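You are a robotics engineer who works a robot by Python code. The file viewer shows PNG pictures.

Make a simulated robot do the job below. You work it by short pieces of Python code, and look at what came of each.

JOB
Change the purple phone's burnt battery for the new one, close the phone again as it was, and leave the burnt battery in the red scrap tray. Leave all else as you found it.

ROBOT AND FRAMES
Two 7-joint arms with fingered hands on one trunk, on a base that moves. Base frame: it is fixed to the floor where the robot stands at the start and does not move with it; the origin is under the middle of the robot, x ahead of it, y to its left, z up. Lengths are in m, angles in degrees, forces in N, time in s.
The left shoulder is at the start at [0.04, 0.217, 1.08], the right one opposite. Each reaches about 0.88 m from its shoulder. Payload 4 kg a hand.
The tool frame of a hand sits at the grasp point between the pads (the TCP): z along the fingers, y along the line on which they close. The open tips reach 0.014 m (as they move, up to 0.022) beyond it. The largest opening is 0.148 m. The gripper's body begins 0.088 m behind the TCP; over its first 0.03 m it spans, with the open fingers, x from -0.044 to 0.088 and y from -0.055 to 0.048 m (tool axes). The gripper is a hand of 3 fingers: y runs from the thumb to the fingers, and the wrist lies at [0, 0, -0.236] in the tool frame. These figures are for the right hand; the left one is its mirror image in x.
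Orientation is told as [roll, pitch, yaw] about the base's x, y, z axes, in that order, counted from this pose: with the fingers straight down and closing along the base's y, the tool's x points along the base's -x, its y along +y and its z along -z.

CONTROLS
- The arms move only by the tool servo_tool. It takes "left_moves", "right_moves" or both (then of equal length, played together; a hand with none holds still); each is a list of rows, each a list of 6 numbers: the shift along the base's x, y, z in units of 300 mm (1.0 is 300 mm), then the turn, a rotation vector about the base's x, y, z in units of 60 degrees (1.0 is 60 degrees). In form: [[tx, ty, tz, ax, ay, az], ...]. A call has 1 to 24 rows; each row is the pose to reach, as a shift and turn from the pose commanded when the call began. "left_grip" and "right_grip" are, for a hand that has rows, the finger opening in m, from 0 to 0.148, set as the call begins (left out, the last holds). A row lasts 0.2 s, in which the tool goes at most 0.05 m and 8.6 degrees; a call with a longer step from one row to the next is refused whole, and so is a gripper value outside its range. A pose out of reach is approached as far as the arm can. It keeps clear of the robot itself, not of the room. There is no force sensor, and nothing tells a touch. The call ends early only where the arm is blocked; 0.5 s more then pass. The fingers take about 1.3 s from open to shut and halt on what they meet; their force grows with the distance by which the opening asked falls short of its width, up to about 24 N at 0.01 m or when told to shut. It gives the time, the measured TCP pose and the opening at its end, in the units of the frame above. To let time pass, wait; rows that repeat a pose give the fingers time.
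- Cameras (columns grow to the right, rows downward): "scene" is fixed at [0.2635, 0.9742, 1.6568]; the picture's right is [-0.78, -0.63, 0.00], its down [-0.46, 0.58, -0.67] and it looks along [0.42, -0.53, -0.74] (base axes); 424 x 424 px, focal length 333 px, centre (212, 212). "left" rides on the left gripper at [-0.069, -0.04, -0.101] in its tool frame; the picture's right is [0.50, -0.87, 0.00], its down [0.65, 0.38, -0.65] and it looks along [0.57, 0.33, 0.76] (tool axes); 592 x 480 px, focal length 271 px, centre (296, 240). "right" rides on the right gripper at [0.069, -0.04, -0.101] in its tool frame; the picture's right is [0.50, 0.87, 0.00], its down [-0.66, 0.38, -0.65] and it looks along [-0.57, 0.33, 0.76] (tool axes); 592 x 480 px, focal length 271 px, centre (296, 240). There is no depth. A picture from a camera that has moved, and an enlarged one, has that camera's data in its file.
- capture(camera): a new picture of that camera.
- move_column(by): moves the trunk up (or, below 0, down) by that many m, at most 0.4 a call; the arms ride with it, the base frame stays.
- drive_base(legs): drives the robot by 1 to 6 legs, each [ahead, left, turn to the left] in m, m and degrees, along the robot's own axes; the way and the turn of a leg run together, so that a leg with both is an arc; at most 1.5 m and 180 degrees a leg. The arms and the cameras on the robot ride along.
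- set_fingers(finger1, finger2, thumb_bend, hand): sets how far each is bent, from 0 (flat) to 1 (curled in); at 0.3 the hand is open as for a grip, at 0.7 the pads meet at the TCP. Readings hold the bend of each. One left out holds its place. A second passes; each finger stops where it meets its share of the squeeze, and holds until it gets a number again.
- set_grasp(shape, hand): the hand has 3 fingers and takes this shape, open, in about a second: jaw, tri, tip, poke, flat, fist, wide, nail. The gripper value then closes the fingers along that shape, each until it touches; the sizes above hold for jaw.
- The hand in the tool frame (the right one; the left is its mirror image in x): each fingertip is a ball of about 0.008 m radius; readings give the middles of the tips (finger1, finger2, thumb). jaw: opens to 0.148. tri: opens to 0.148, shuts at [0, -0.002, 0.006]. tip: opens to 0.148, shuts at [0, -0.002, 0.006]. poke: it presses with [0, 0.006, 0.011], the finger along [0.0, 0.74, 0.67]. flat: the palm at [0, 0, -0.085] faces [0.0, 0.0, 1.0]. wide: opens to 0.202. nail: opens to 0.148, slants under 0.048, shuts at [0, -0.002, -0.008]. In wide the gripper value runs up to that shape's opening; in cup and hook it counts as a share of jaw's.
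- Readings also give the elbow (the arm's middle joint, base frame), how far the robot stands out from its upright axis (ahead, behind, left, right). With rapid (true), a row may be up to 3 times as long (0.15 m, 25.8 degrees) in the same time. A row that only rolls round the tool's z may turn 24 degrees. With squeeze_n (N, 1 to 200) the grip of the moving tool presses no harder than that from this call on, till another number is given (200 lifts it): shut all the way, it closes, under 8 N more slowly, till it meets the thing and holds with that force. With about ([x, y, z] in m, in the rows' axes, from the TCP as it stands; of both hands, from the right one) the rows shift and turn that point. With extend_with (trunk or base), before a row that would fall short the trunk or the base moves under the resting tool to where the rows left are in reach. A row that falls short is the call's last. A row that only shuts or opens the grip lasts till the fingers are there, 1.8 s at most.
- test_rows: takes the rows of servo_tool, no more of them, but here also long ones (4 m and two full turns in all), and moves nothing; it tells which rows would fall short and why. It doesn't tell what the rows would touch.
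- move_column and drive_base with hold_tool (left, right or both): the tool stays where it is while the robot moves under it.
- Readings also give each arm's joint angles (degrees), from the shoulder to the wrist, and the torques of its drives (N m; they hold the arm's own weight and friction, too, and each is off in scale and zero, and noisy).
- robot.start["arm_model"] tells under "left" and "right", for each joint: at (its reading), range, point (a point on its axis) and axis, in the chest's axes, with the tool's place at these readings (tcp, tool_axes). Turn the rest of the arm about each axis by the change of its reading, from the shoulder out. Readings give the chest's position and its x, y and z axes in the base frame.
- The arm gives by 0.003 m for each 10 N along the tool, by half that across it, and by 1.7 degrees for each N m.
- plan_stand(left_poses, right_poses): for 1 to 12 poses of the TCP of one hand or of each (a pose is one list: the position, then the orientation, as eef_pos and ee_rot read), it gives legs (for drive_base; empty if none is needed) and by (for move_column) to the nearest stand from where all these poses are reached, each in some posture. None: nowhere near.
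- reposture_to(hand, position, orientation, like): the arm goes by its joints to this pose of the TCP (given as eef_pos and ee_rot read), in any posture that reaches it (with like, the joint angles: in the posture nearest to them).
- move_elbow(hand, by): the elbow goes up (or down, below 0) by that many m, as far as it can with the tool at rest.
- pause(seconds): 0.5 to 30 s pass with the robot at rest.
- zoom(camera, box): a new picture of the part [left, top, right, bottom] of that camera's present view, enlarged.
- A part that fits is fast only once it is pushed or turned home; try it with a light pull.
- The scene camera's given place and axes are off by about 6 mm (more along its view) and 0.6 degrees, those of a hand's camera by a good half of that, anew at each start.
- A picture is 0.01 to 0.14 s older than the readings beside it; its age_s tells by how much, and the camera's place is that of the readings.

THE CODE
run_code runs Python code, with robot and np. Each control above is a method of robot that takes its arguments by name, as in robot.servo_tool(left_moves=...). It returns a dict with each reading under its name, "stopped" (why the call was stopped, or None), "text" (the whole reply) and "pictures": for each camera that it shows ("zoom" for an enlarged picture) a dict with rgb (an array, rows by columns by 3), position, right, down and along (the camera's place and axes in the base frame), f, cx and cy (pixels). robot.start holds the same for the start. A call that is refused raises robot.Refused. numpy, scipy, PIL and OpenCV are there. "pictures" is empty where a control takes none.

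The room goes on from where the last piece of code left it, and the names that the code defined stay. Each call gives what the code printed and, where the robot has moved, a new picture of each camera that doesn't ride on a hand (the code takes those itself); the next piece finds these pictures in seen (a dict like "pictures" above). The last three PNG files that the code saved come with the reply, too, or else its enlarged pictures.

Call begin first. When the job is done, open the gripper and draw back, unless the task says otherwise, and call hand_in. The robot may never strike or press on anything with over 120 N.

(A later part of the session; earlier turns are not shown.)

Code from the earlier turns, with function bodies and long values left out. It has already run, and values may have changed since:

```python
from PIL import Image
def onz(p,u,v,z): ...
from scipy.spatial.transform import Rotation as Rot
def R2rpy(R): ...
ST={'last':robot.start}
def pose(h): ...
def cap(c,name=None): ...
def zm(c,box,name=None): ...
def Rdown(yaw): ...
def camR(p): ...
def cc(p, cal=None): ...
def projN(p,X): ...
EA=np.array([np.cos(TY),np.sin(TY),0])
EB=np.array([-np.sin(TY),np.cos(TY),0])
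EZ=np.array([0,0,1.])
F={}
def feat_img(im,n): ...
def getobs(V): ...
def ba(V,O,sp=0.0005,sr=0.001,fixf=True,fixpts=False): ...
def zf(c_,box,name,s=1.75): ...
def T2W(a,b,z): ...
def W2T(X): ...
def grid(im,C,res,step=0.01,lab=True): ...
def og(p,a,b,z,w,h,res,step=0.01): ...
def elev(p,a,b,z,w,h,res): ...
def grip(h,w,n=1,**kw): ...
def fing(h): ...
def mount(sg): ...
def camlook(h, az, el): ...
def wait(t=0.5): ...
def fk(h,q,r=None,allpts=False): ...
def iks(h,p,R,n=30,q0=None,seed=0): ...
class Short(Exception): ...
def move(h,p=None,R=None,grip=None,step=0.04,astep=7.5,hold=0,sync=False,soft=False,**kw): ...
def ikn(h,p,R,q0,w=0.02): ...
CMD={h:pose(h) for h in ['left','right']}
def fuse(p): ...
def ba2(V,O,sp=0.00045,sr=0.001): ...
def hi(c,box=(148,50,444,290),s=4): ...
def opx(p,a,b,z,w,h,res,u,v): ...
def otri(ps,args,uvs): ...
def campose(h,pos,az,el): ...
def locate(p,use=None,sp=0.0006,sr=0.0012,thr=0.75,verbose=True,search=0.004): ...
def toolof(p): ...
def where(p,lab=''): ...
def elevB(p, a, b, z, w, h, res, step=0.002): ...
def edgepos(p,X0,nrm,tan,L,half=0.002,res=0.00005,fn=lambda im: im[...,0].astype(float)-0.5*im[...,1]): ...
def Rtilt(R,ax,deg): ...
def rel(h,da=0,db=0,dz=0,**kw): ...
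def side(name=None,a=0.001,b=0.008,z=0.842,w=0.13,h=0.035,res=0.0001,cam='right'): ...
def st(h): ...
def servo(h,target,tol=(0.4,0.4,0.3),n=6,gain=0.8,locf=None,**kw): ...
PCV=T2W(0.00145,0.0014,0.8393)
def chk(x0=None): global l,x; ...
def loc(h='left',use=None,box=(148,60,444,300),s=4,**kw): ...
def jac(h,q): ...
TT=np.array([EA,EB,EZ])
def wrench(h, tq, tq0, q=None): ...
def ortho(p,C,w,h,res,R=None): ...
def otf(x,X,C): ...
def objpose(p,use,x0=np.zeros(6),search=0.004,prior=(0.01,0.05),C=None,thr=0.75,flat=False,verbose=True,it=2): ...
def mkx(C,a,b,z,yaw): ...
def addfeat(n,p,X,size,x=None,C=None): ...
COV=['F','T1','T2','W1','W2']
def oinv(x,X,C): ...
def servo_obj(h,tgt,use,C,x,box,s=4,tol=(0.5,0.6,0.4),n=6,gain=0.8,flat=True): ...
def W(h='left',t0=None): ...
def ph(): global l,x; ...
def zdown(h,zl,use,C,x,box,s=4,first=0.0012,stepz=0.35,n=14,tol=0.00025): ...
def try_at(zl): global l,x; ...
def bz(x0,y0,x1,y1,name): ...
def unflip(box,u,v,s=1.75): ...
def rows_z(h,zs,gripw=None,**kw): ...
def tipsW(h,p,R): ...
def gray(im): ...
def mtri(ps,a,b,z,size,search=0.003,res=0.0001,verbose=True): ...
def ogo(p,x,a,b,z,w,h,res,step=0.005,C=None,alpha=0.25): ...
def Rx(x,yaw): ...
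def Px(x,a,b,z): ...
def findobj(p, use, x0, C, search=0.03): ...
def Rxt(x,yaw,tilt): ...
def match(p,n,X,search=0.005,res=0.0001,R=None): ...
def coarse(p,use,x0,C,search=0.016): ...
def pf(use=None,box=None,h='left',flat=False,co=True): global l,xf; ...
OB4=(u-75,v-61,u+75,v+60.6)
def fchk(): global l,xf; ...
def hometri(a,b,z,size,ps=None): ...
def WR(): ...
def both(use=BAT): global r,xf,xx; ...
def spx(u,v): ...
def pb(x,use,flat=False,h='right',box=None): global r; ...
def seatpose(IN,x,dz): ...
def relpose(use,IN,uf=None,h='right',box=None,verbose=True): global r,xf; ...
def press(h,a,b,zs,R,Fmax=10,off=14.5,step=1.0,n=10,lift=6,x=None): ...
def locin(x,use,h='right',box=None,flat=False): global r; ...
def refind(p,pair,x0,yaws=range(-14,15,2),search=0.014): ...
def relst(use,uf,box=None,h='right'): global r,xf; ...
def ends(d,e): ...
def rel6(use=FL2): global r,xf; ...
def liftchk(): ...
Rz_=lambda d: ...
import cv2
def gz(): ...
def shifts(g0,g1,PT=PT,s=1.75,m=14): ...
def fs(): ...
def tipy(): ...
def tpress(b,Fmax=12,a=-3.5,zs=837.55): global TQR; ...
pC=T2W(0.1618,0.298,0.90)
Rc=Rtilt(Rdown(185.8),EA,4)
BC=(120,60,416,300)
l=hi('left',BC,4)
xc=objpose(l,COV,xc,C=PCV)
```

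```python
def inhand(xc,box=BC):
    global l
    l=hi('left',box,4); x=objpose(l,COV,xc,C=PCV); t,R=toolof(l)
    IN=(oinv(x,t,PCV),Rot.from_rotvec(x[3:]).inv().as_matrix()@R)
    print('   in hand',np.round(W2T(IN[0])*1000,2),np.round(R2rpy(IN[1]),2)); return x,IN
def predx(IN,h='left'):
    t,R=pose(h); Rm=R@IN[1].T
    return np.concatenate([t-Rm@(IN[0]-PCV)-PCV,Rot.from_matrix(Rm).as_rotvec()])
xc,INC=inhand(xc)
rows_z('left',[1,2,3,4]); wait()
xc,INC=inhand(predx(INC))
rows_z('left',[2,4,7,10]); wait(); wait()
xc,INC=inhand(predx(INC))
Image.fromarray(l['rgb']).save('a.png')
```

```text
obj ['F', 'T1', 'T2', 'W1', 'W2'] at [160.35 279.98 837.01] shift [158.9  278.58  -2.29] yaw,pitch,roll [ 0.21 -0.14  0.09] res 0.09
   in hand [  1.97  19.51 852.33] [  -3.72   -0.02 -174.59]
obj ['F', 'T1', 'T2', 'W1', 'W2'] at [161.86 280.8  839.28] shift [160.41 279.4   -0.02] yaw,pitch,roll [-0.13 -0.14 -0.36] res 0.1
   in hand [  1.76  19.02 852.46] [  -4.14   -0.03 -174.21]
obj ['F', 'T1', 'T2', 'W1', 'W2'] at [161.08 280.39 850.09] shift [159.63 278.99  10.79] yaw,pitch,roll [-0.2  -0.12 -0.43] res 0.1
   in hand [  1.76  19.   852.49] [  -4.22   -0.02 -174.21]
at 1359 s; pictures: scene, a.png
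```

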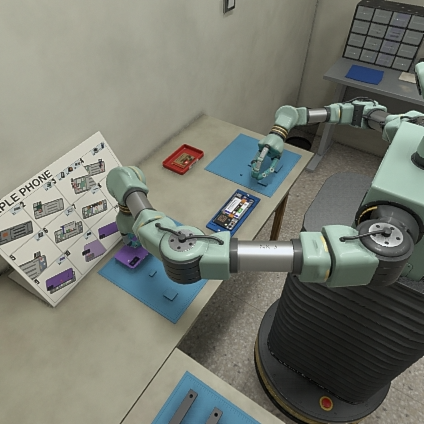

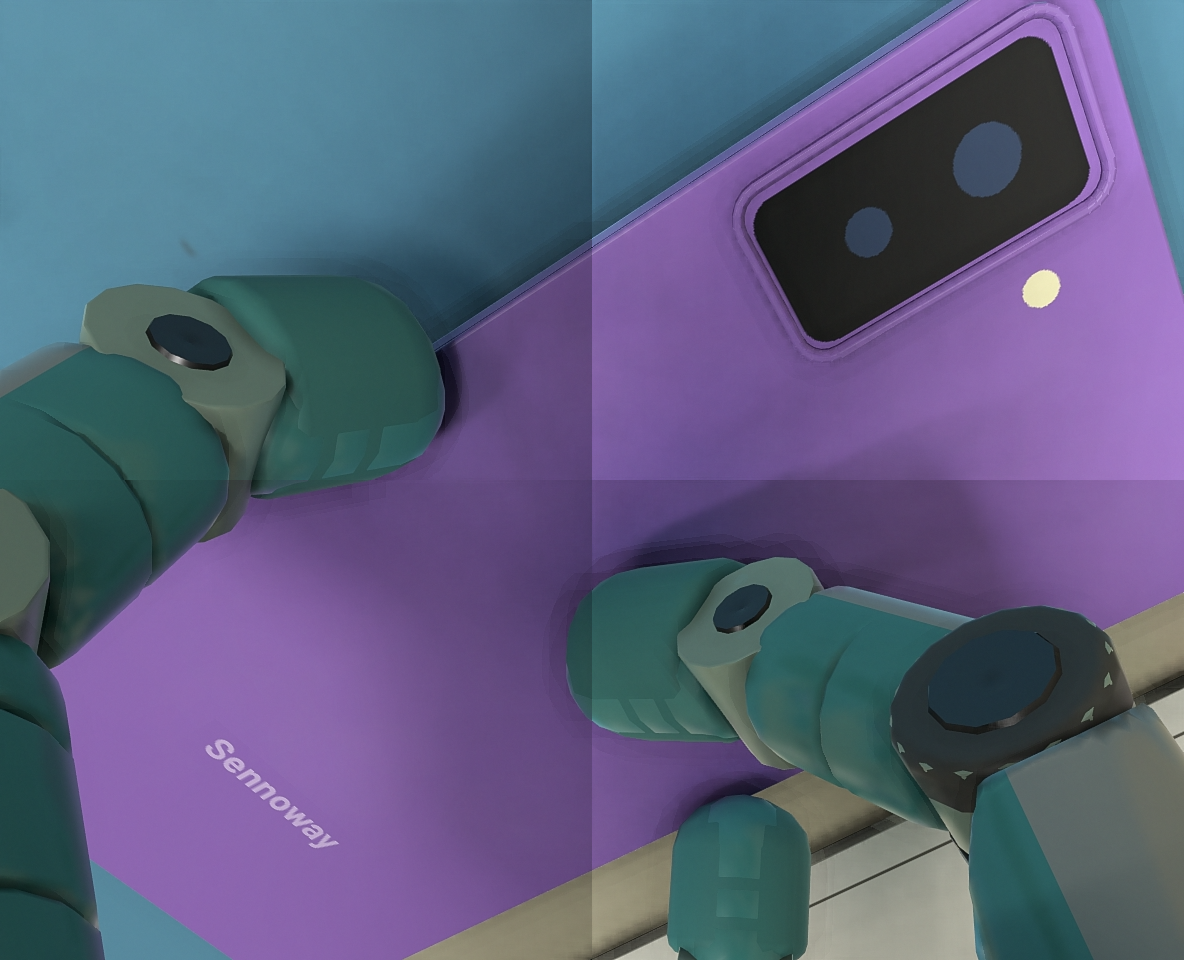

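```python
xt=mkx(PCV,0.150,0.270,0.860,0); move('left',*seatpose(INC,xt,0),step=0.004)
xt=mkx(PCV,0.095,0.12,0.860,0); move('left',*seatpose(INC,xt,0),step=0.008)
xt=mkx(PCV,0.075,0.0,0.860,0); move('left',*seatpose(INC,xt,0),step=0.008); wait()
xc,INC=inhand(predx(INC))
l2=hi('left',(60,0,504,240),4)
Image.fromarray(l2['rgb']).save('a.png')
zf('right',OB4,'b.png')
```

```text
obj ['F', 'T1', 'T2', 'W1', 'W2'] at [ 73.18   0.05 861.58] shift [71.73 -1.35 22.28] yaw,pitch,roll [-0.23  0.15 -0.77] res 0.17
   in hand [  1.75  18.79 852.74] [  -5.03   -0.07 -174.19]
at 1379 s; pictures: scene, a.png, b.png
```

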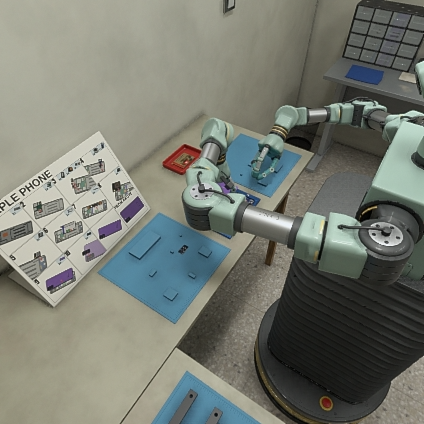

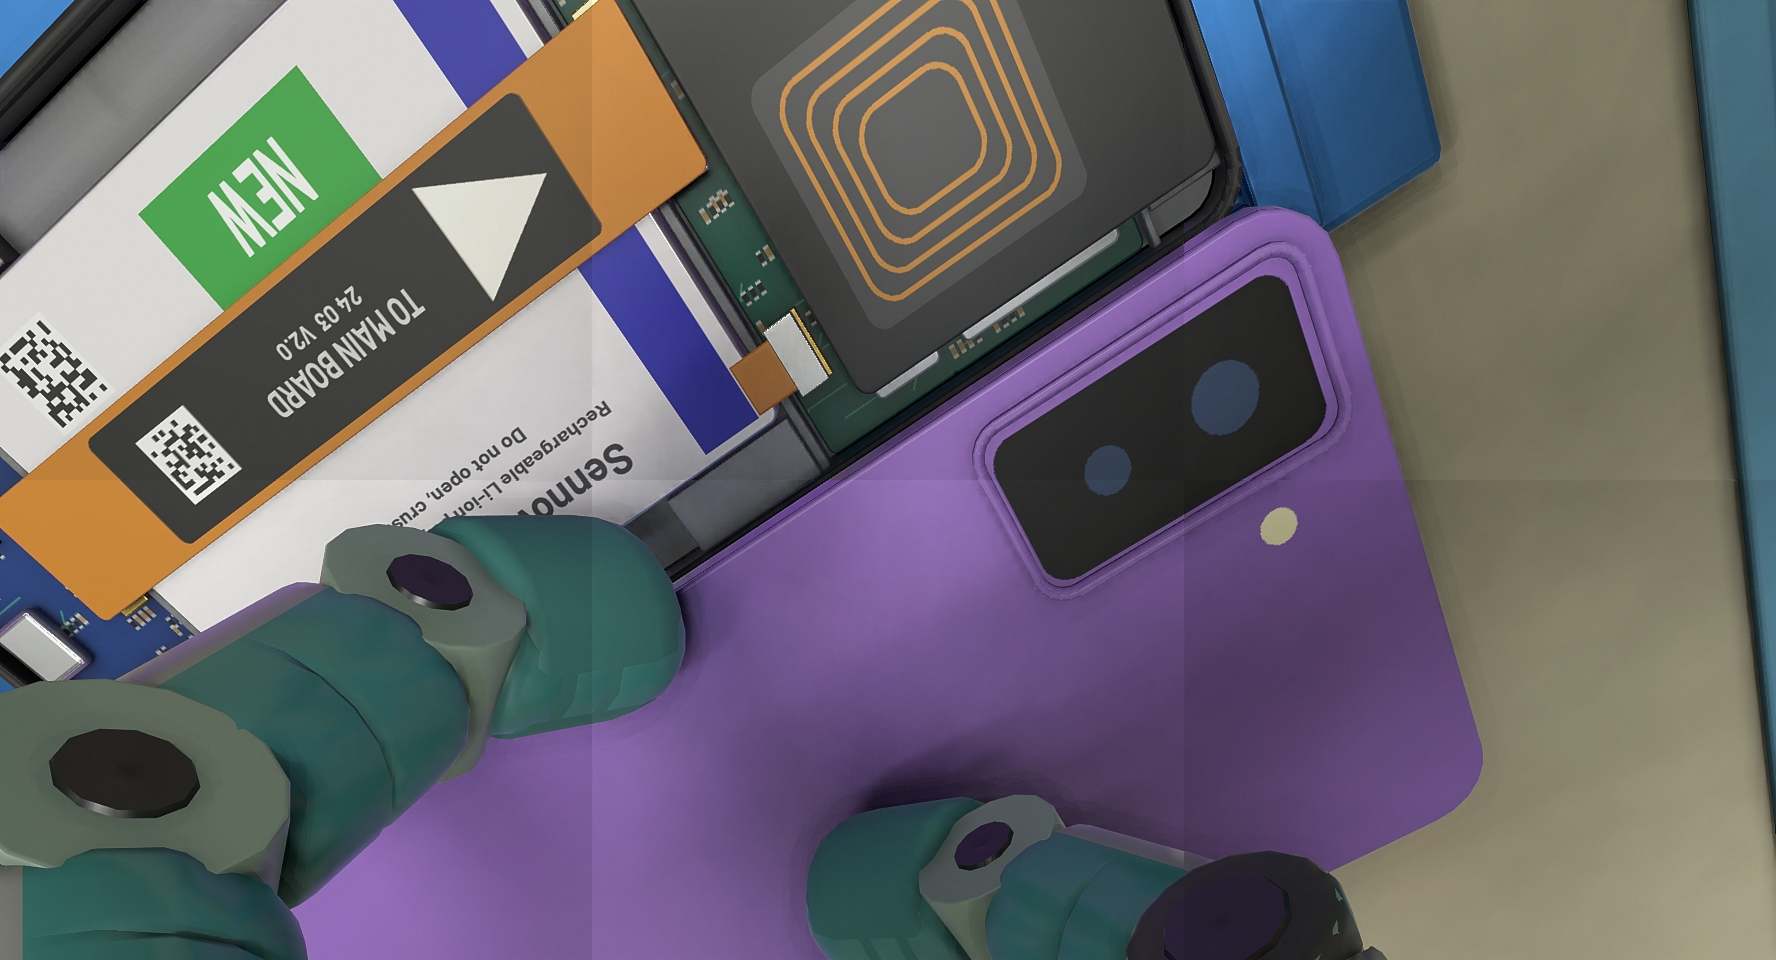

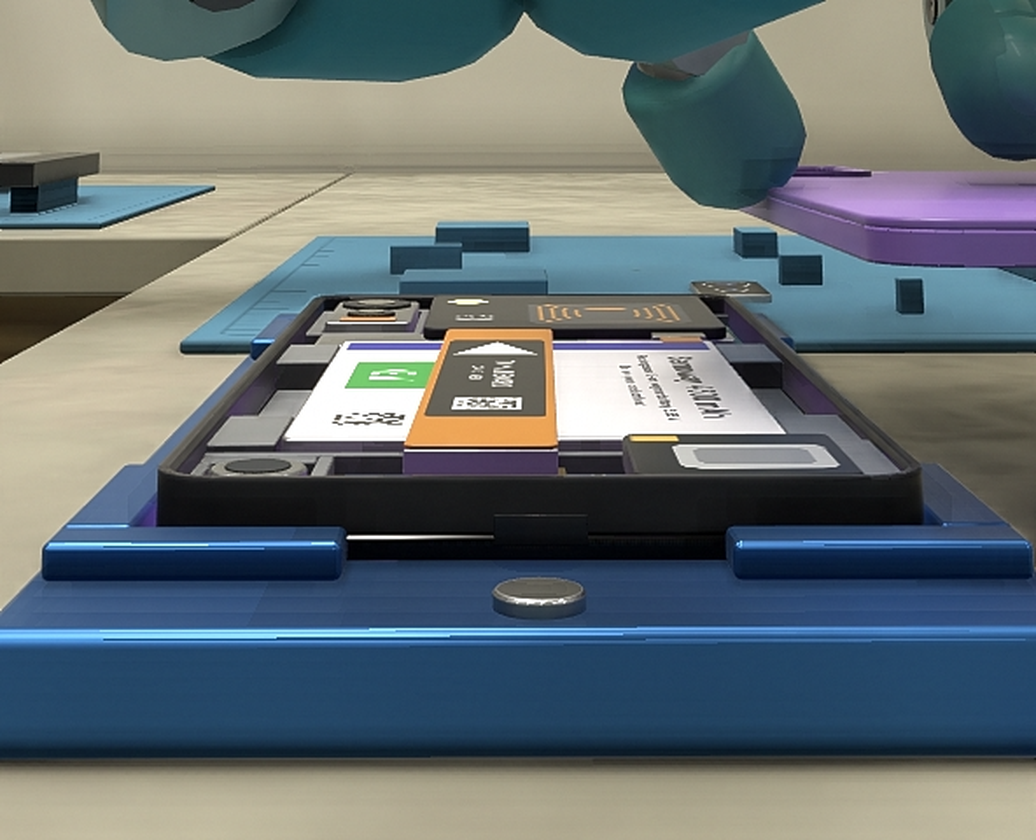

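```python
xt=mkx(PCV,0.038,0.0,0.853,0); move('left',*seatpose(INC,xt,0),step=0.006); wait()
BL=(60,0,504,300)
l=hi('left',BL,4)
xc=objpose(l,COV,predx(INC),C=PCV); t,R=toolof(l); INC=(oinv(xc,t,PCV),Rot.from_rotvec(xc[3:]).inv().as_matrix()@R); print(np.round(W2T(INC[0])*1000,2),np.round(R2rpy(INC[1]),2))
XF_L=objpose(l,['cQ','cY','cam','nN','nQ','vib','k1','k2','fT','fM'][:8],np.zeros(6),C=PCV,flat=True,thr=0.7)
for n in ['SL','SR']:
    uv,s=match(l,n,F[n]); 
    if uv is not None: print(n,s,np.round((W2T(onz(cc(l),*uv,F[n][2]+XF_L[2]))-W2T(F[n]))*1000,2))
Image.fromarray(l['rgb']).save('a.png')
zf('right',OB4,'b.png')
```

```text
obj ['F', 'T1', 'T2', 'W1', 'W2'] at [ 37.42   0.25 853.8 ] shift [35.97 -1.15 14.5 ] yaw,pitch,roll [-0.03  0.06 -0.34] res 0.29
[  1.75  18.72 852.82] [  -5.34   -0.02 -174.21]
obj ['cQ', 'cY', 'cam'] at [  1.88   1.57 838.6 ] shift [ 0.43  0.17 -0.7 ] yaw,pitch,roll [ 0.19 -0.    0.  ] res 0.28
SL 0.9809347 [-0.35 -0.04 -0.7 ]
at 1390 s; pictures: scene, a.png, b.png
```

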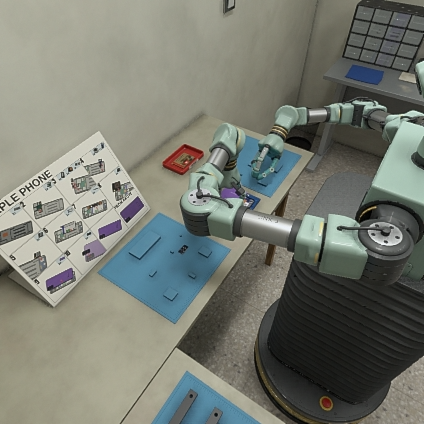

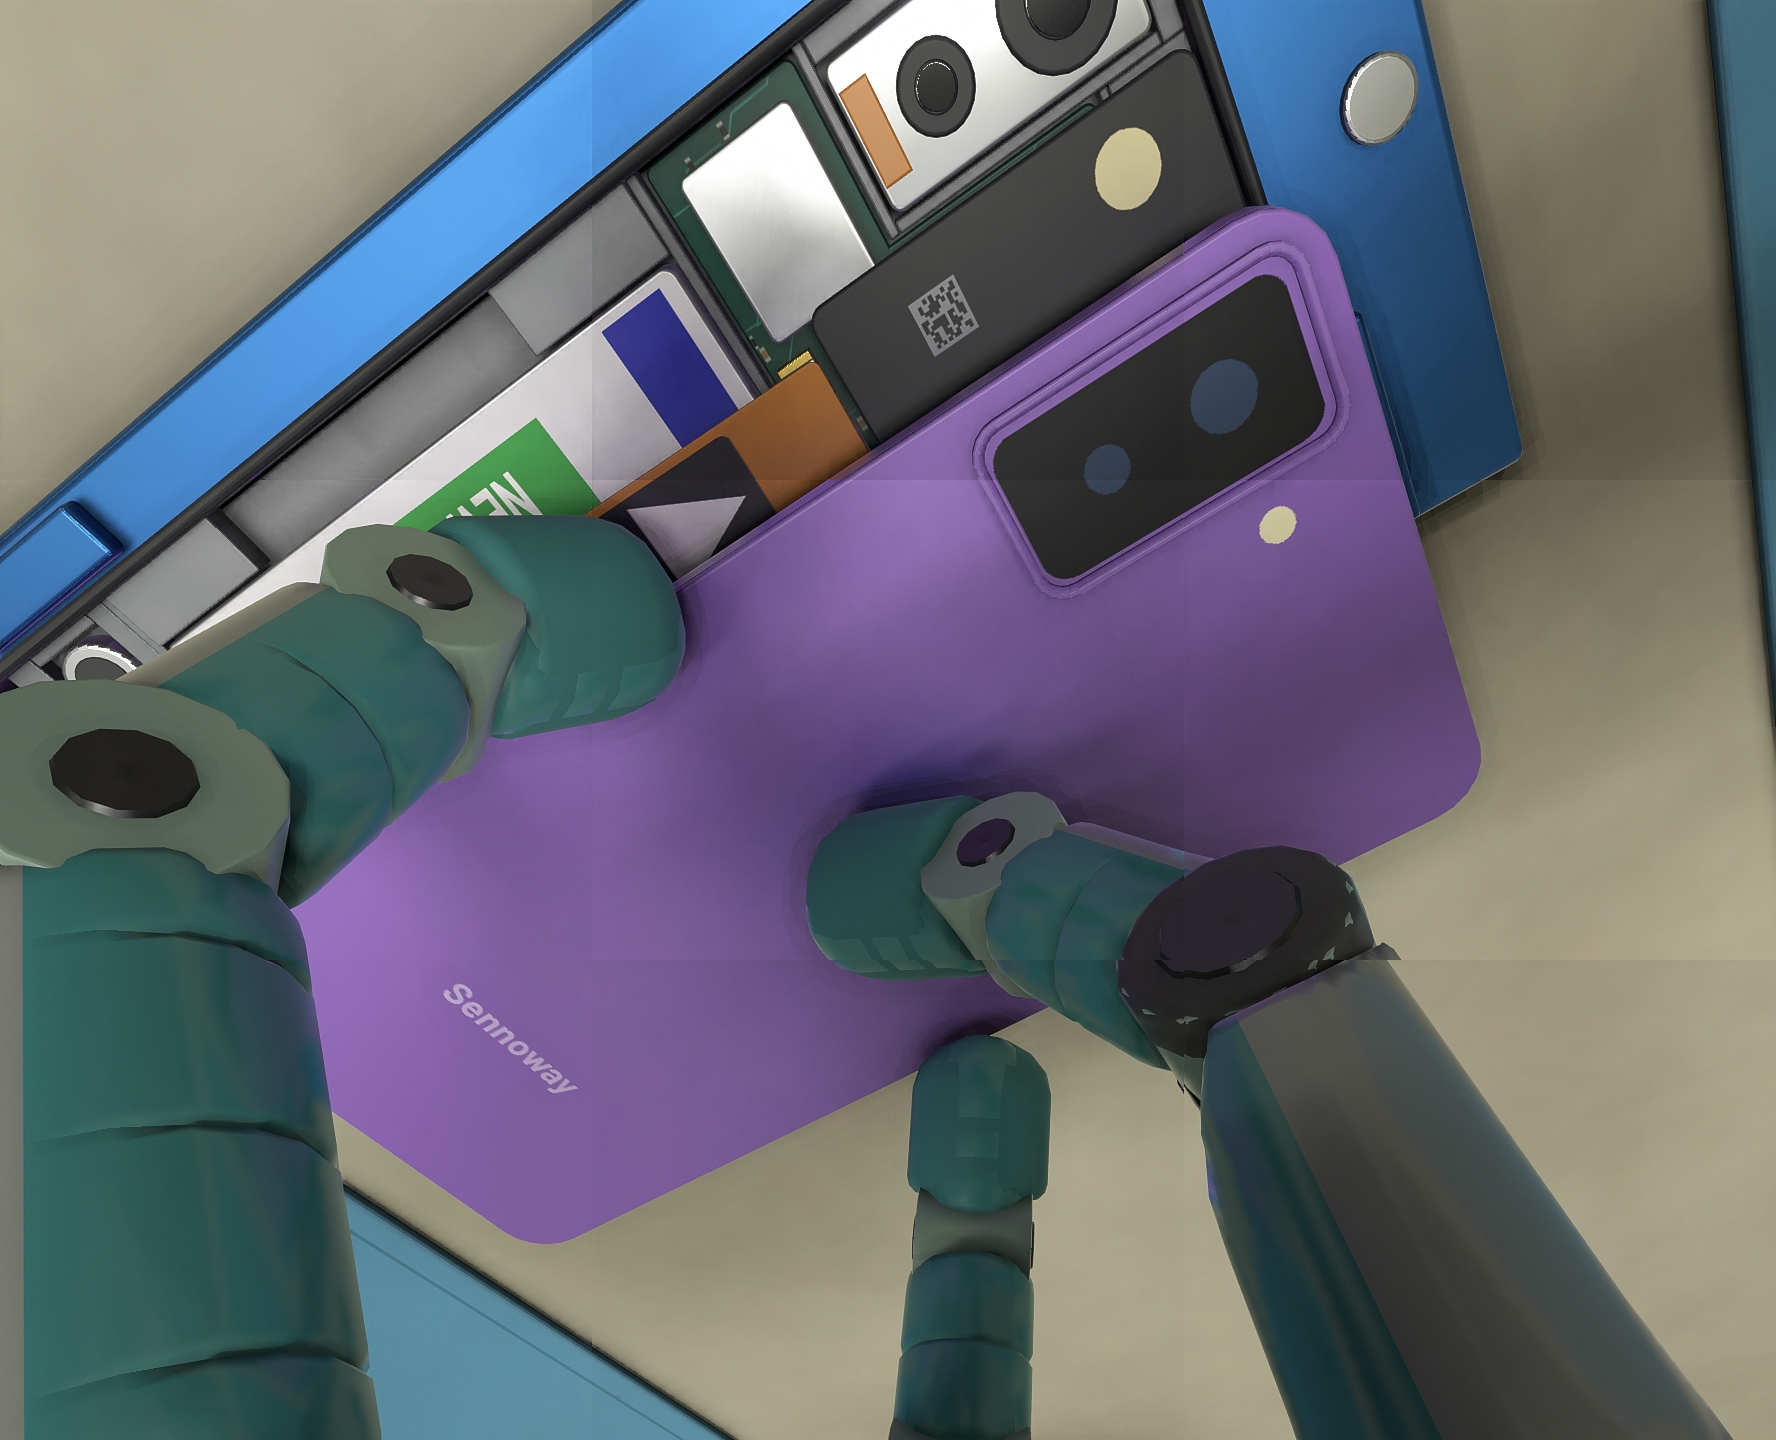

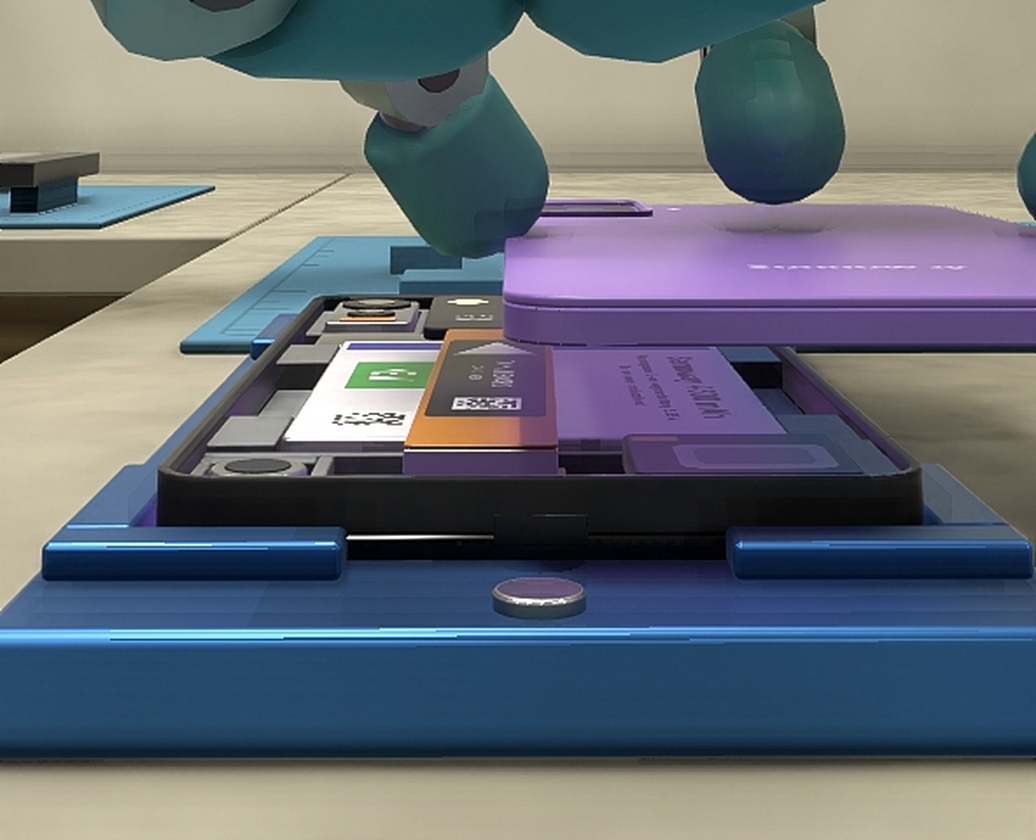

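```python
BL=(148,0,444,300)
def cmeas(show=False):
    global l,xc,INC
    l=hi('left',(150,20,446,260),4)
    xc=objpose(l,COV,predx(INC),C=PCV,verbose=False); t,R=toolof(l); INC=(oinv(xc,t,PCV),Rot.from_rotvec(xc[3:]).inv().as_matrix()@R)
    z=zm('left',(380,40,500,137)); uv,s=match(z,'SL',F['SL']); ds=(W2T(onz(cc(z),*uv,F['SL'][2]-0.0004))-W2T(F['SL']))*1000
    d=TT@xc[:3]*1000-ds-np.array([0.45,0.2,0]); e=Rot.from_matrix(TT@Rot.from_rotvec(xc[3:]).as_matrix()@TT.T).as_euler('ZYX',degrees=True)-np.array([-0.08,0,0])
    print('cover rel',np.round(d,2),'ypr',np.round(e,2),'SL',round(float(s),2),np.round(ds[:2],2),'inhand',np.round(W2T(INC[0])*1000,2),np.round(R2rpy(INC[1])[0],2),'cmd',np.round(W2T(CMD['left'][0])*1000,2),'F',W()[0])
    return d,e
xt=mkx(PCV,0.0018,0.0016,0.851,-0.08); move('left',*seatpose(INC,xt,0),step=0.005)
xt=mkx(PCV,0.0018,0.0016,0.8465,-0.08); move('left',*seatpose(INC,xt,0),step=0.002); wait()
TQ1=list(ST['last']['left_joint torques'])
print(projN(cap('left'),F['SL']))
d,e=cmeas()
Image.fromarray(l['rgb']).save('a.png')
zf('right',OB4,'b.png')
```

```text
[432.8959 107.5629]
cover rel [-1.58 -1.17  7.73] ypr [-0.04 -0.09 -0.52] SL 0.98 [ 0.52 -0.49] inhand [  1.73  18.62 853.01] -5.62 cmd [  2.12  18.92 860.02] F [0. 0. 0.]
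at 1401 s; pictures: scene, a.png, b.png
```

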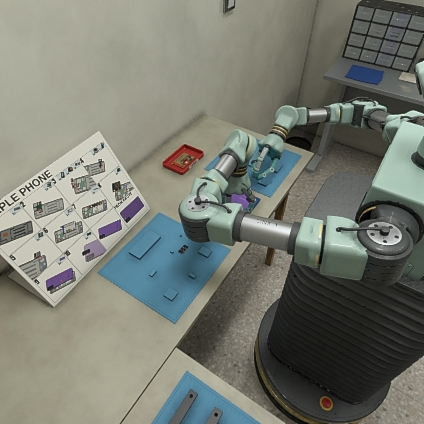

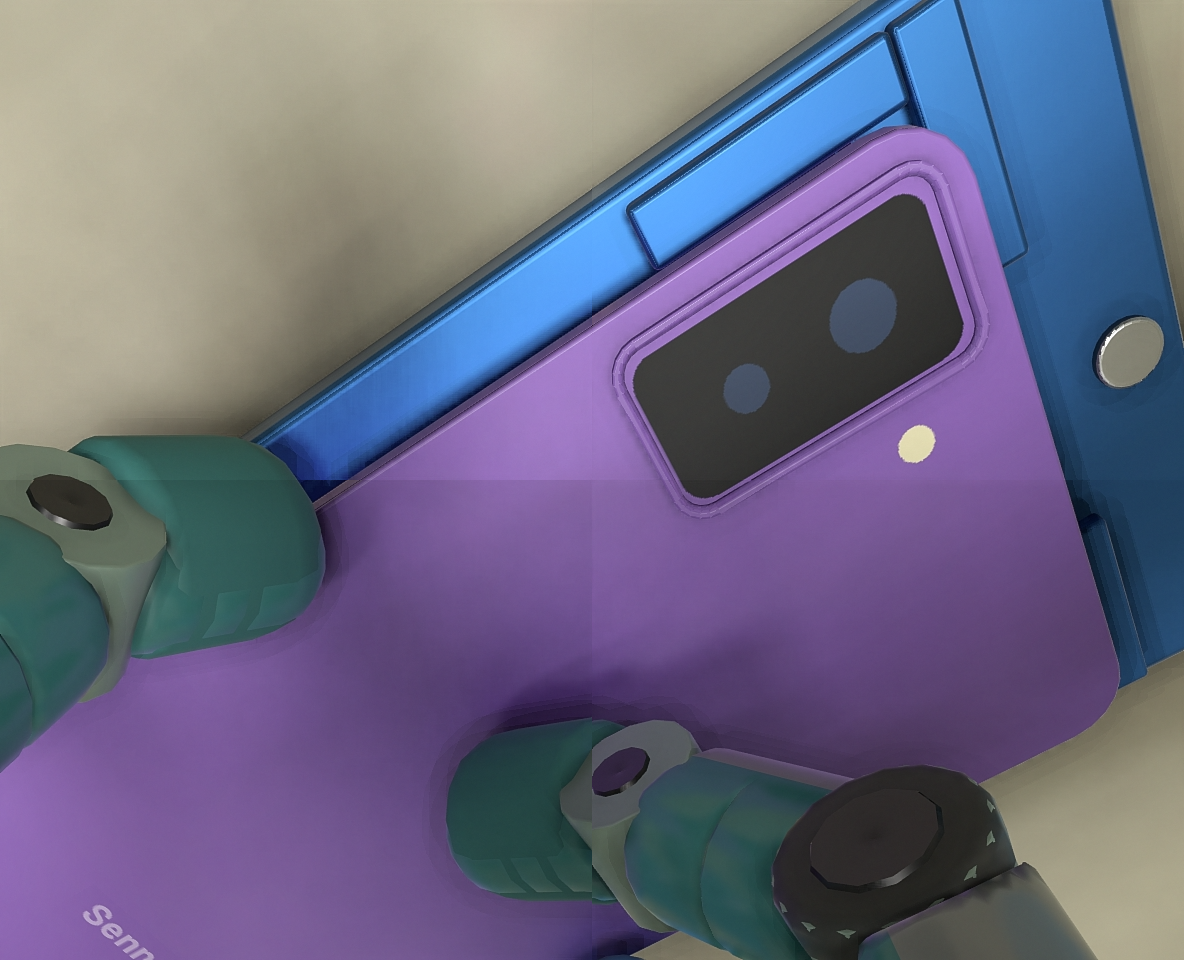

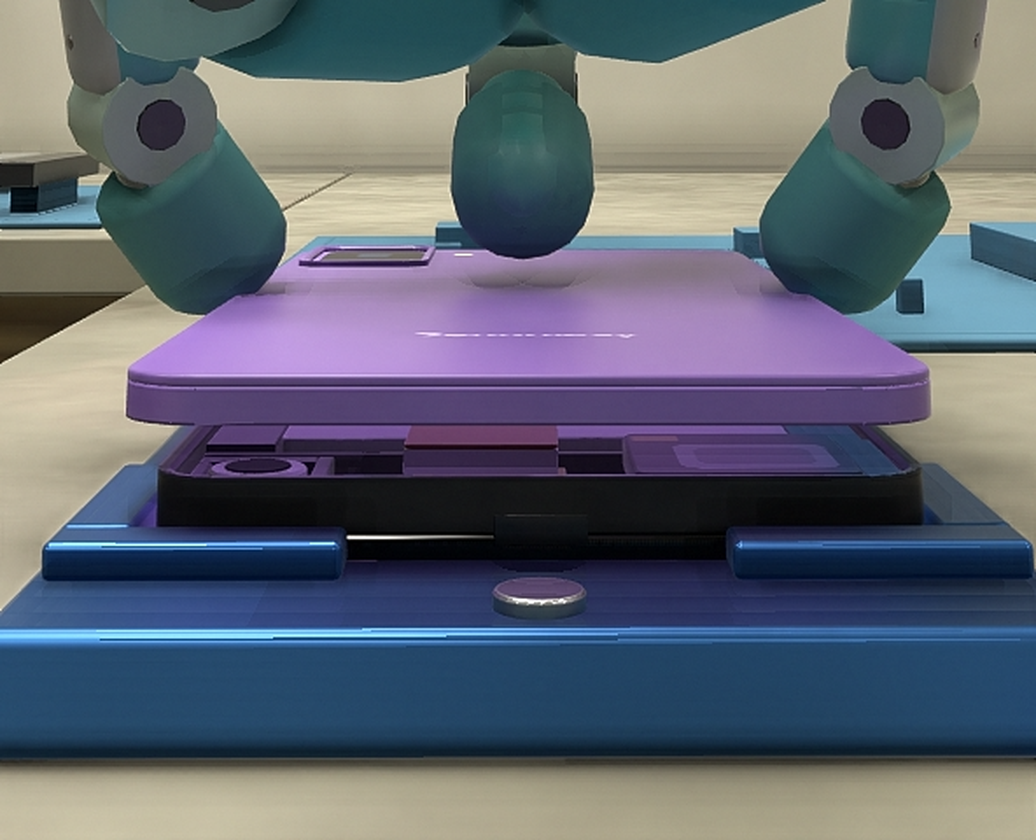

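```python
def ccorr(d,e,dz,g=0.75,ga=0.8):
    Rr=Rot.from_rotvec(-ga*(e[0]*EZ*(abs(e[0])>0.1)+e[1]*EB*(abs(e[1])>0.15)+e[2]*EA*(abs(e[2])>0.15)),degrees=True).as_matrix()
    c=PCV+xc[:3]; p0=CMD['left'][0]
    dd=-g*(d[0]*EA*(abs(d[0])>0.25)+d[1]*EB*(abs(d[1])>0.25))/1000+EZ*dz/1000
    move('left',c+Rr@(p0-c)+dd,Rr@CMD['left'][1],step=0.002); wait()
d[0]+=0.25
ccorr(d,e,-2.0)
for k in range(4):
    d,e=cmeas(); d[0]+=0.2
    if abs(d[0])<0.35 and abs(d[1])<0.35 and d[2]<5 and np.abs(e).max()<0.25: break
    ccorr(d,e,-max(0,d[2]-4.5)*0.8,g=0.6)
else: d,e=cmeas()
zf('right',OB4,'b.png')
```

```text
cover rel [-0.03  0.29  5.69] ypr [-0.02 -0.24  0.17] SL 0.98 [0.53 0.17] inhand [  1.74  18.6  853.01] -5.66 cmd [  3.12  19.7  858.16] F [-0.4  0.6  0.2]
cover rel [-0.32 -0.39  5.4 ] ypr [-0.08 -0.28  0.16] SL 0.98 [0.3 0.1] inhand [  1.74  18.61 853.  ] -5.67 cmd [  3.16  19.56 857.16] F [-0.2  0.1 -0.1]
cover rel [0.36 1.86 4.32] ypr [-0.06  0.29 -0.15] SL 0.98 [-1.01 -0.99] inhand [  1.73  18.6  853.01] -5.69 cmd [  3.21  19.82 856.4 ] F [-0.2  0.1 -0.1]
cover rel [0.34 1.81 4.33] ypr [-0.07  0.28 -0.16] SL 0.98 [-1. -1.] inhand [  1.74  18.6  853.01] -5.7 cmd [  2.82  18.7  856.41] F [-0.3  0.3  0.3]
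cover rel [-0.56 -1.16  3.56] ypr [-0.13 -0.02 -0.02] SL 0.98 [ 0.92 -0.2 ] inhand [  1.72  18.61 853.05] -5.64 cmd [  2.45  17.59 856.45] F [-0.4 -0.1 -0.3]
at 1424 s; pictures: scene, b.png
```

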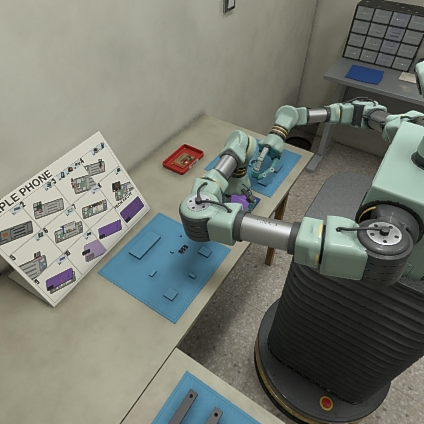

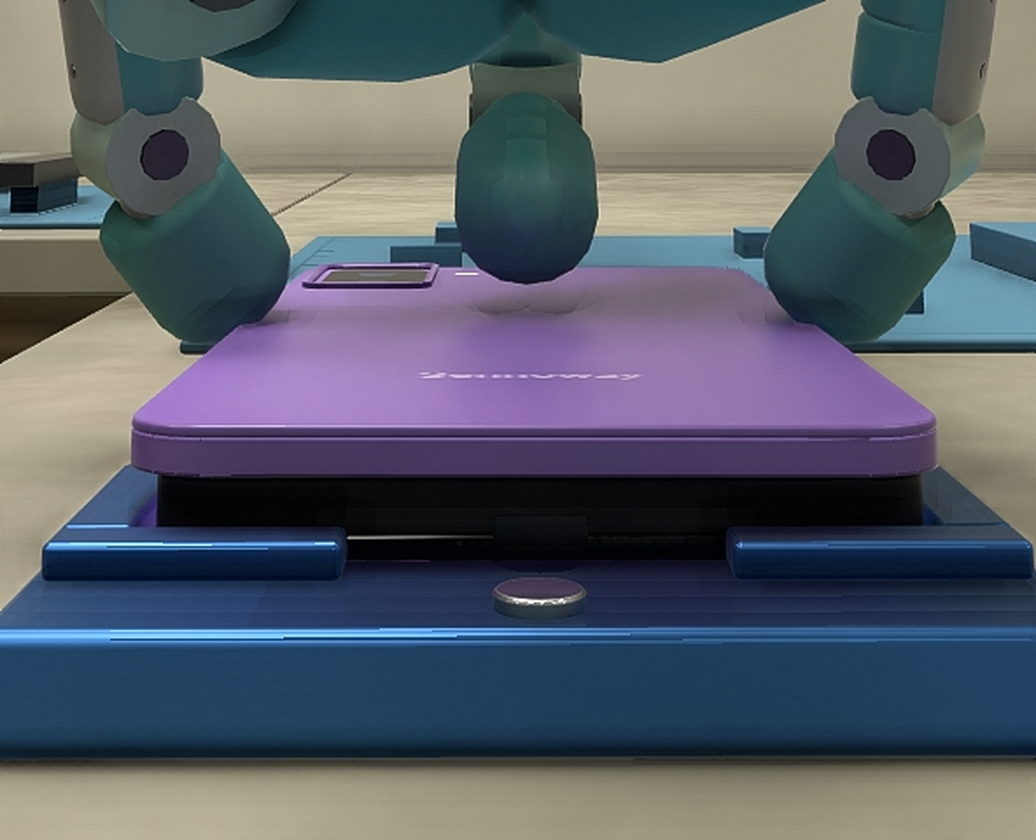

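```python
for k in range(8):
    rel('left',np.clip(-0.5*d[0],-0.4,0.4)*(abs(d[0])>0.25),np.clip(-0.5*d[1],-0.5,0.5)*(abs(d[1])>0.25),0); wait()
    d,e=cmeas()
    if abs(d[0])<0.45 and abs(d[1])<0.45: break
zf('right',OB4,'b.png')
```

```text
cover rel [-0.57 -1.17  3.6 ] ypr [-0.15 -0.02 -0.06] SL 0.98 [ 0.92 -0.18] inhand [  1.74  18.61 853.02] -5.67 cmd [  2.73  18.09 856.45] F [-0.4  0.2  0.1]
cover rel [-0.55 -1.16  3.58] ypr [-0.14 -0.04 -0.05] SL 0.98 [ 0.92 -0.19] inhand [  1.73  18.6  853.04] -5.66 cmd [  3.01  18.59 856.45] F [0.  0.1 0.2]
cover rel [-0.56 -1.17  3.59] ypr [-0.14 -0.03 -0.05] SL 0.98 [ 0.92 -0.18] inhand [  1.74  18.6  853.03] -5.66 cmd [  3.29  19.09 856.45] F [-0.2  0.2 -0.1]
cover rel [-0.57 -1.18  3.61] ypr [-0.14 -0.03 -0.06] SL 0.98 [ 0.93 -0.18] inhand [  1.74  18.6  853.01] -5.68 cmd [  3.57  19.59 856.45] F [-0.1  0.3 -0.1]
cover rel [0.38 0.57 4.38] ypr [-0.09  0.01 -0.2 ] SL 0.98 [ 0.33 -0.95] inhand [  1.74  18.57 853.05] -5.79 cmd [  3.86  20.09 856.45] F [-0.2  0.1 -0.1]
cover rel [0.38 0.57 4.38] ypr [-0.1  -0.03 -0.21] SL 0.98 [ 0.23 -0.94] inhand [  1.75  18.57 853.05] -5.8 cmd [  3.67  19.8  856.45] F [ 0.1  0.  -0.1]
cover rel [0.43 0.56 4.37] ypr [-0.09  0.   -0.2 ] SL 0.98 [ 0.23 -0.94] inhand [  1.74  18.57 853.06] -5.79 cmd [  3.48  19.51 856.45] F [-0.   0.2 -0.1]
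cover rel [-0.04 -0.34  4.09] ypr [-0.09 -0.06 -0.21] SL 0.98 [ 0.71 -0.2 ] inhand [  1.74  18.57 853.06] -5.81 cmd [  3.26  19.23 856.45] F [-0.3 -0.  -0. ]
at 1458 s; pictures: scene, b.png
```

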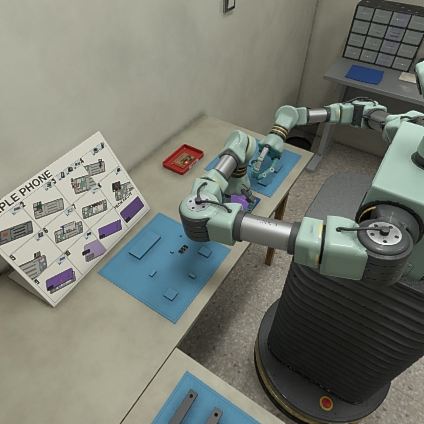

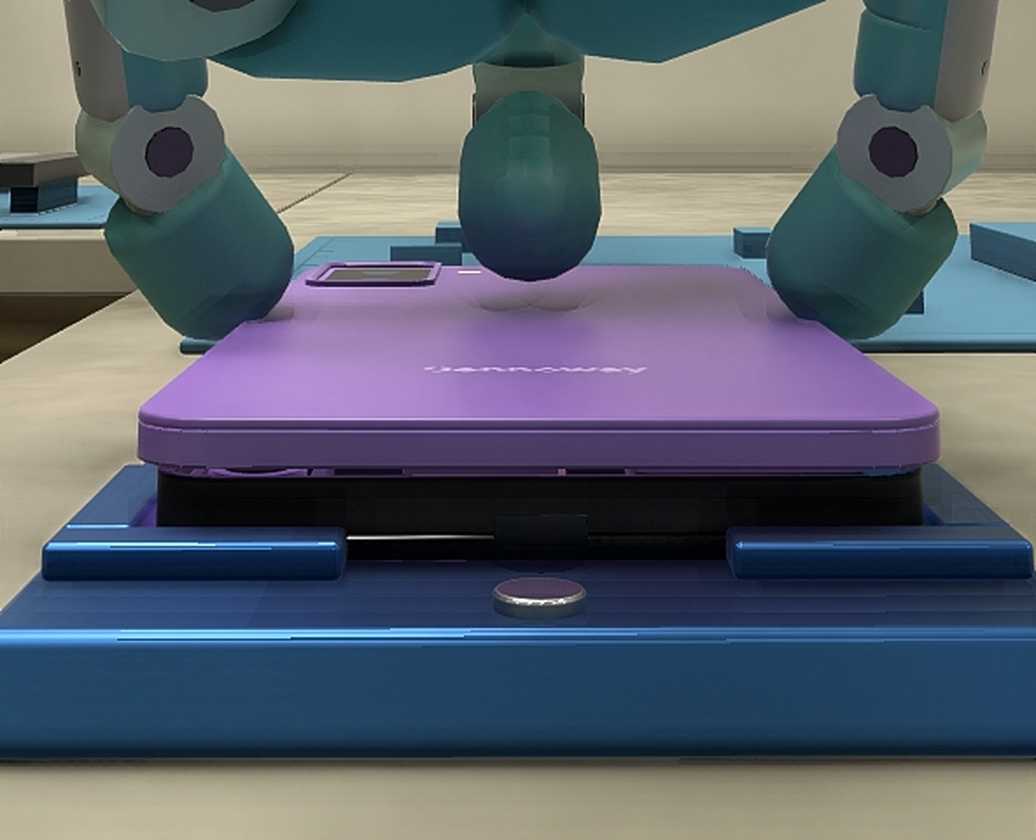

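```python
for k in range(6):
    rel('left',0,0,-0.9); wait()
    d,e=cmeas()
    if W()[0][2]<-2.5 or d[2]<0.3: break
zf('right',OB4,'b.png')
```

```text
cover rel [ 0.68 -0.36  3.75] ypr [-0.15 -0.1   0.34] SL 0.97 [ 0.19 -0.29] inhand [  1.79  18.66 852.77] -5.28 cmd [  3.26  19.23 855.55] F [0.2 0.3 0.1]
cover rel [ 0.25 -0.73  2.51] ypr [-0.17  0.    0.63] SL 0.98 [ 0.12 -0.84] inhand [  1.74  18.72 852.68] -4.96 cmd [  3.26  19.23 854.65] F [-0.3 -0.1 -0.1]
cover rel [-0.26 -0.41  1.44] ypr [-0.07 -0.04  0.66] SL 0.98 [0.8  0.01] inhand [  1.78  18.72 852.72] -4.94 cmd [  3.26  19.23 853.75] F [-0.1  0.2  0.1]
cover rel [-0.17 -0.78  1.02] ypr [ 0.1  -0.13  0.54] SL 0.98 [0.79 0.06] inhand [  1.96  18.48 852.77] -5.05 cmd [  3.26  19.23 852.85] F [ 0.5 -0.3 -0.3]
cover rel [ 0.18  0.26 -0.28] ypr [ 0.1  -0.19  0.15] SL 0.98 [ 1.01 -0.38] inhand [  1.94  18.16 852.83] -5.3 cmd [  3.26  19.23 851.95] F [-0.4  1.3 -3.3]
at 1482 s; pictures: scene, b.png
```

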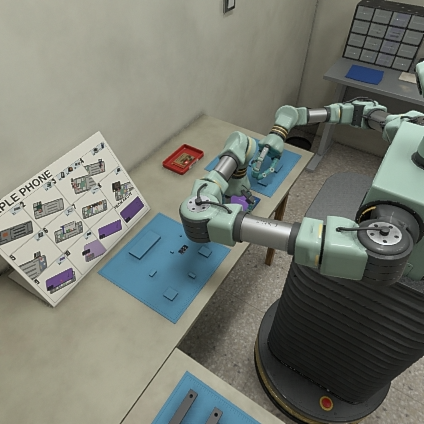

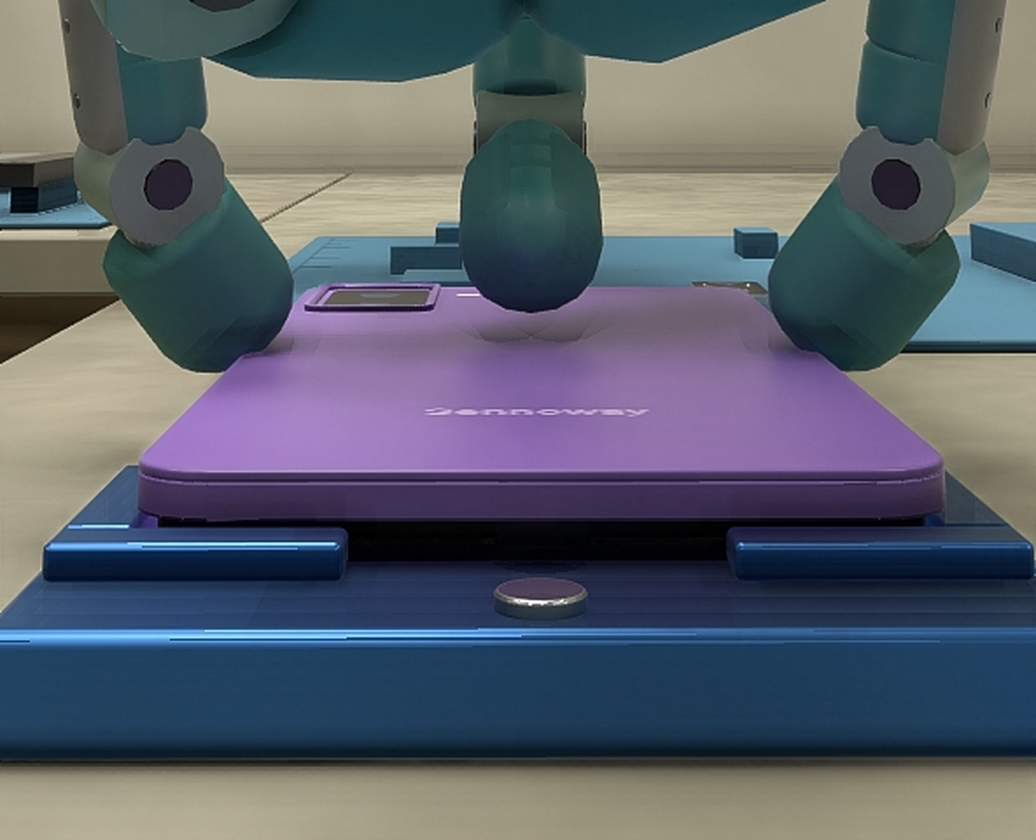

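```python
def gzr(box=None): return cv2.cvtColor(np.ascontiguousarray(zm('right',box or OB4)['rgb'][::-1,::-1]),cv2.COLOR_RGB2GRAY).astype(np.float32)
PT3={'covL':(170,490,50,30),'covR':(915,490,50,30),'logo':(537,411,120,14),'rim':(372,298,80,20),'screw':(540,598,55,28),'blk':(90,555,55,28)}
gr0=gzr()
for k in range(8):
    rel('left',0,0,-1.0); wait(); f=W()[0]
    print(np.round(W2T(CMD['left'][0])[2]*1000,1),f,shifts(gr0,gzr(),PT3))
    if f[2]<-12: break
d,e=cmeas()
zf('right',OB4,'b.png')
```

```text
850.9 [-0.1  1.3 -5.4] {'covL': (0.6, -0.8), 'covR': (-0.7, -0.9), 'logo': (-0.2, -0.8), 'rim': (-0.0, -0.2), 'screw': (0.6, 0.1), 'blk': (0.3, 0.0)}
849.9 [-0.   1.7 -7.3] {'covL': (0.6, -0.6), 'covR': (-0.1, -0.7), 'logo': (0.4, -0.5), 'rim': (0.2, -0.1), 'screw': (1.0, 0.3), 'blk': (0.9, 0.2)}
848.9 [-0.1  1.2 -7.1] {'covL': (1.4, -0.4), 'covR': (-0.1, -0.5), 'logo': (0.5, -0.2), 'rim': (0.3, -0.0), 'screw': (0.9, 0.6), 'blk': (1.0, 0.4)}
847.9 [  1.3   2.3 -11.2] {'covL': (1.9, 0.3), 'covR': (1.1, 0.5), 'logo': (1.2, 0.4), 'rim': (0.9, 0.6), 'screw': (2.1, 1.6), 'blk': (2.0, 1.2)}
846.9 [  0.1   0.5 -13.3] {'covL': (1.9, 0.3), 'covR': (1.0, 0.3), 'logo': (1.1, 0.2), 'rim': (1.1, 0.3), 'screw': (2.3, 1.3), 'blk': (2.0, 1.0)}
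cover rel [0.44 0.11 0.67] ypr [ 0.14 -0.2   0.05] SL 0.98 [-0.43 -0.66] inhand [  2.05  17.2  851.98] -5.01 cmd [  3.26  19.23 846.95] F [  0.1   0.5 -13.3]
at 1497 s; pictures: scene, b.png
```

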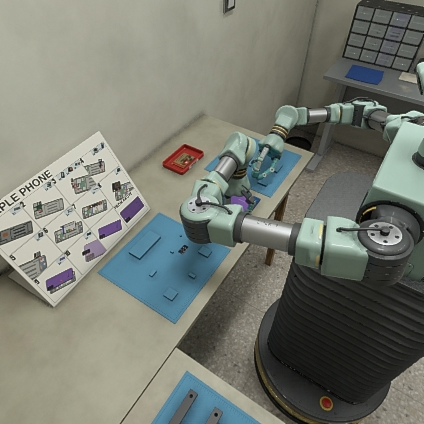

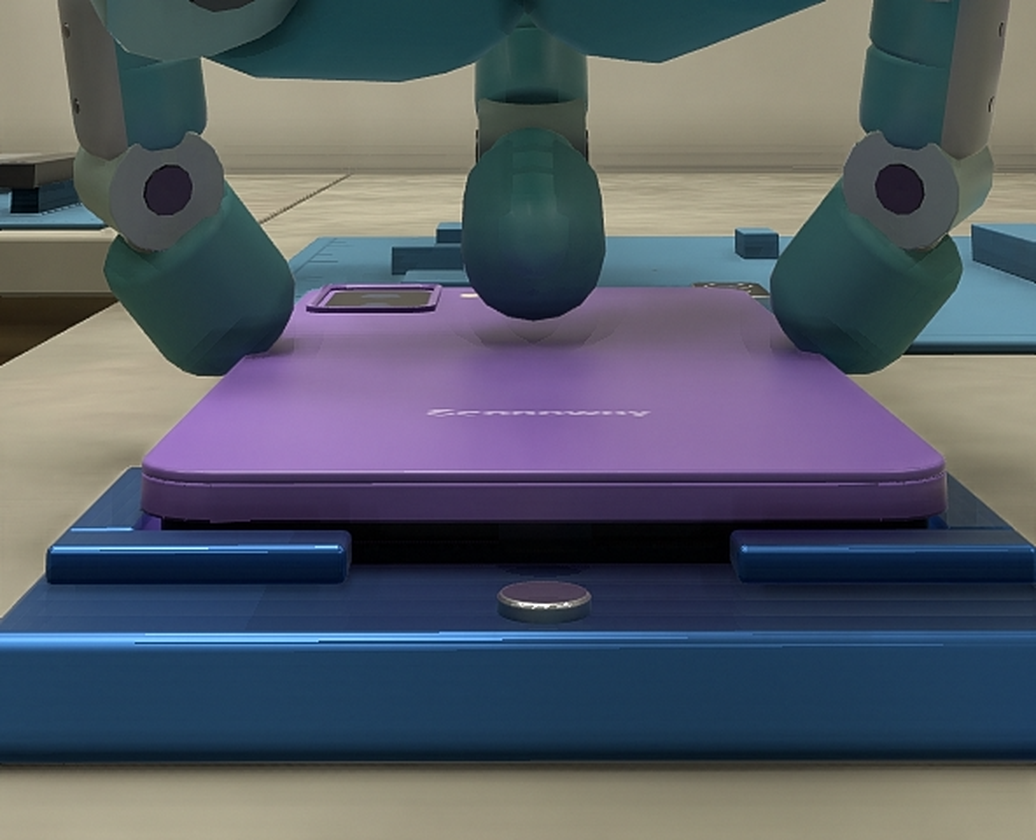

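```python
for k in range(6):
    rel('left',0,0,-1.0); wait(); f=W()[0]
    print(np.round(W2T(CMD['left'][0])[2]*1000,1),f,shifts(gr0,gzr(),PT3))
    if f[2]<-19: break
move('left',CMD['left'][0]+EZ*(0.8515-CMD['left'][0][2]),step=0.002); wait()
def gam(name,box=None,g=0.5):
    z=zm('right',box or OB4)['rgb'][::-1,::-1]; im=(255*(z/255.)**g).astype(np.uint8); Image.fromarray(im).resize((1036,840),Image.LANCZOS).save(name)
gam('a.png')
gr1=gzr()
for k in range(8):
    rel('left',0,0,0.6); wait(); f=W()[0]; sh=shifts(gr1,gzr(),PT3)
    print(np.round(W2T(CMD['left'][0])[2]*1000,1),f,sh)
    if sh['logo'][1]-sh['screw'][1]<-5.5: break
gam('b.png')
```

```text
845.9 [  0.2   0.5 -13.3] {'covL': (2.3, 0.7), 'covR': (0.9, 0.8), 'logo': (1.4, 0.7), 'rim': (0.7, 0.6), 'screw': (2.1, 1.8), 'blk': (2.0, 1.4)}
844.9 [  0.8   0.6 -15.4] {'covL': (2.4, 1.0), 'covR': (1.6, 1.1), 'logo': (1.7, 1.0), 'rim': (1.1, 0.9), 'screw': (2.8, 2.1), 'blk': (2.1, 1.9)}
843.9 [  0.9   0.4 -17.5] {'covL': (2.7, 1.2), 'covR': (2.0, 1.4), 'logo': (2.0, 1.1), 'rim': (1.4, 1.0), 'screw': (3.2, 2.4), 'blk': (2.8, 2.0)}
842.9 [  0.2   1.6 -19.9] {'covL': (3.4, 1.8), 'covR': (2.2, 1.9), 'logo': (2.7, 1.7), 'rim': (1.9, 1.1), 'screw': (3.7, 2.9), 'blk': (3.2, 2.5)}
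852.1 [-1.6  2.6 -2.5] {'covL': (0.2, -0.1), 'covR': (-0.1, -0.2), 'logo': (0.0, -0.1), 'rim': (-0.1, -0.1), 'screw': (-0.1, -0.2), 'blk': (-0.0, -0.2)}
852.7 [-1.6  1.3 -1.3] {'covL': (-0.8, -0.3), 'covR': (-1.5, -0.7), 'logo': (-1.6, -0.2), 'rim': (-1.1, -0.4), 'screw': (-0.4, -0.5), 'blk': (-0.4, -0.3)}
853.3 [ 0.2 -0.1 -0.9] {'covL': (-0.6, -0.0), 'covR': (-0.6, -0.0), 'logo': (-0.7, -0.0), 'rim': (-0.5, -0.1), 'screw': (0.0, 0.0), 'blk': (-0.0, 0.0)}
853.9 [-0.4 -0.1  1.2] {'covL': (11.1, 3.6), 'covR': (0.1, -0.1), 'logo': (7.1, -11.1), 'rim': (-0.6, -2.8), 'screw': (-0.5, -0.8), 'blk': (-0.3, -0.7)}
at 1520 s; pictures: scene, a.png, b.png
```

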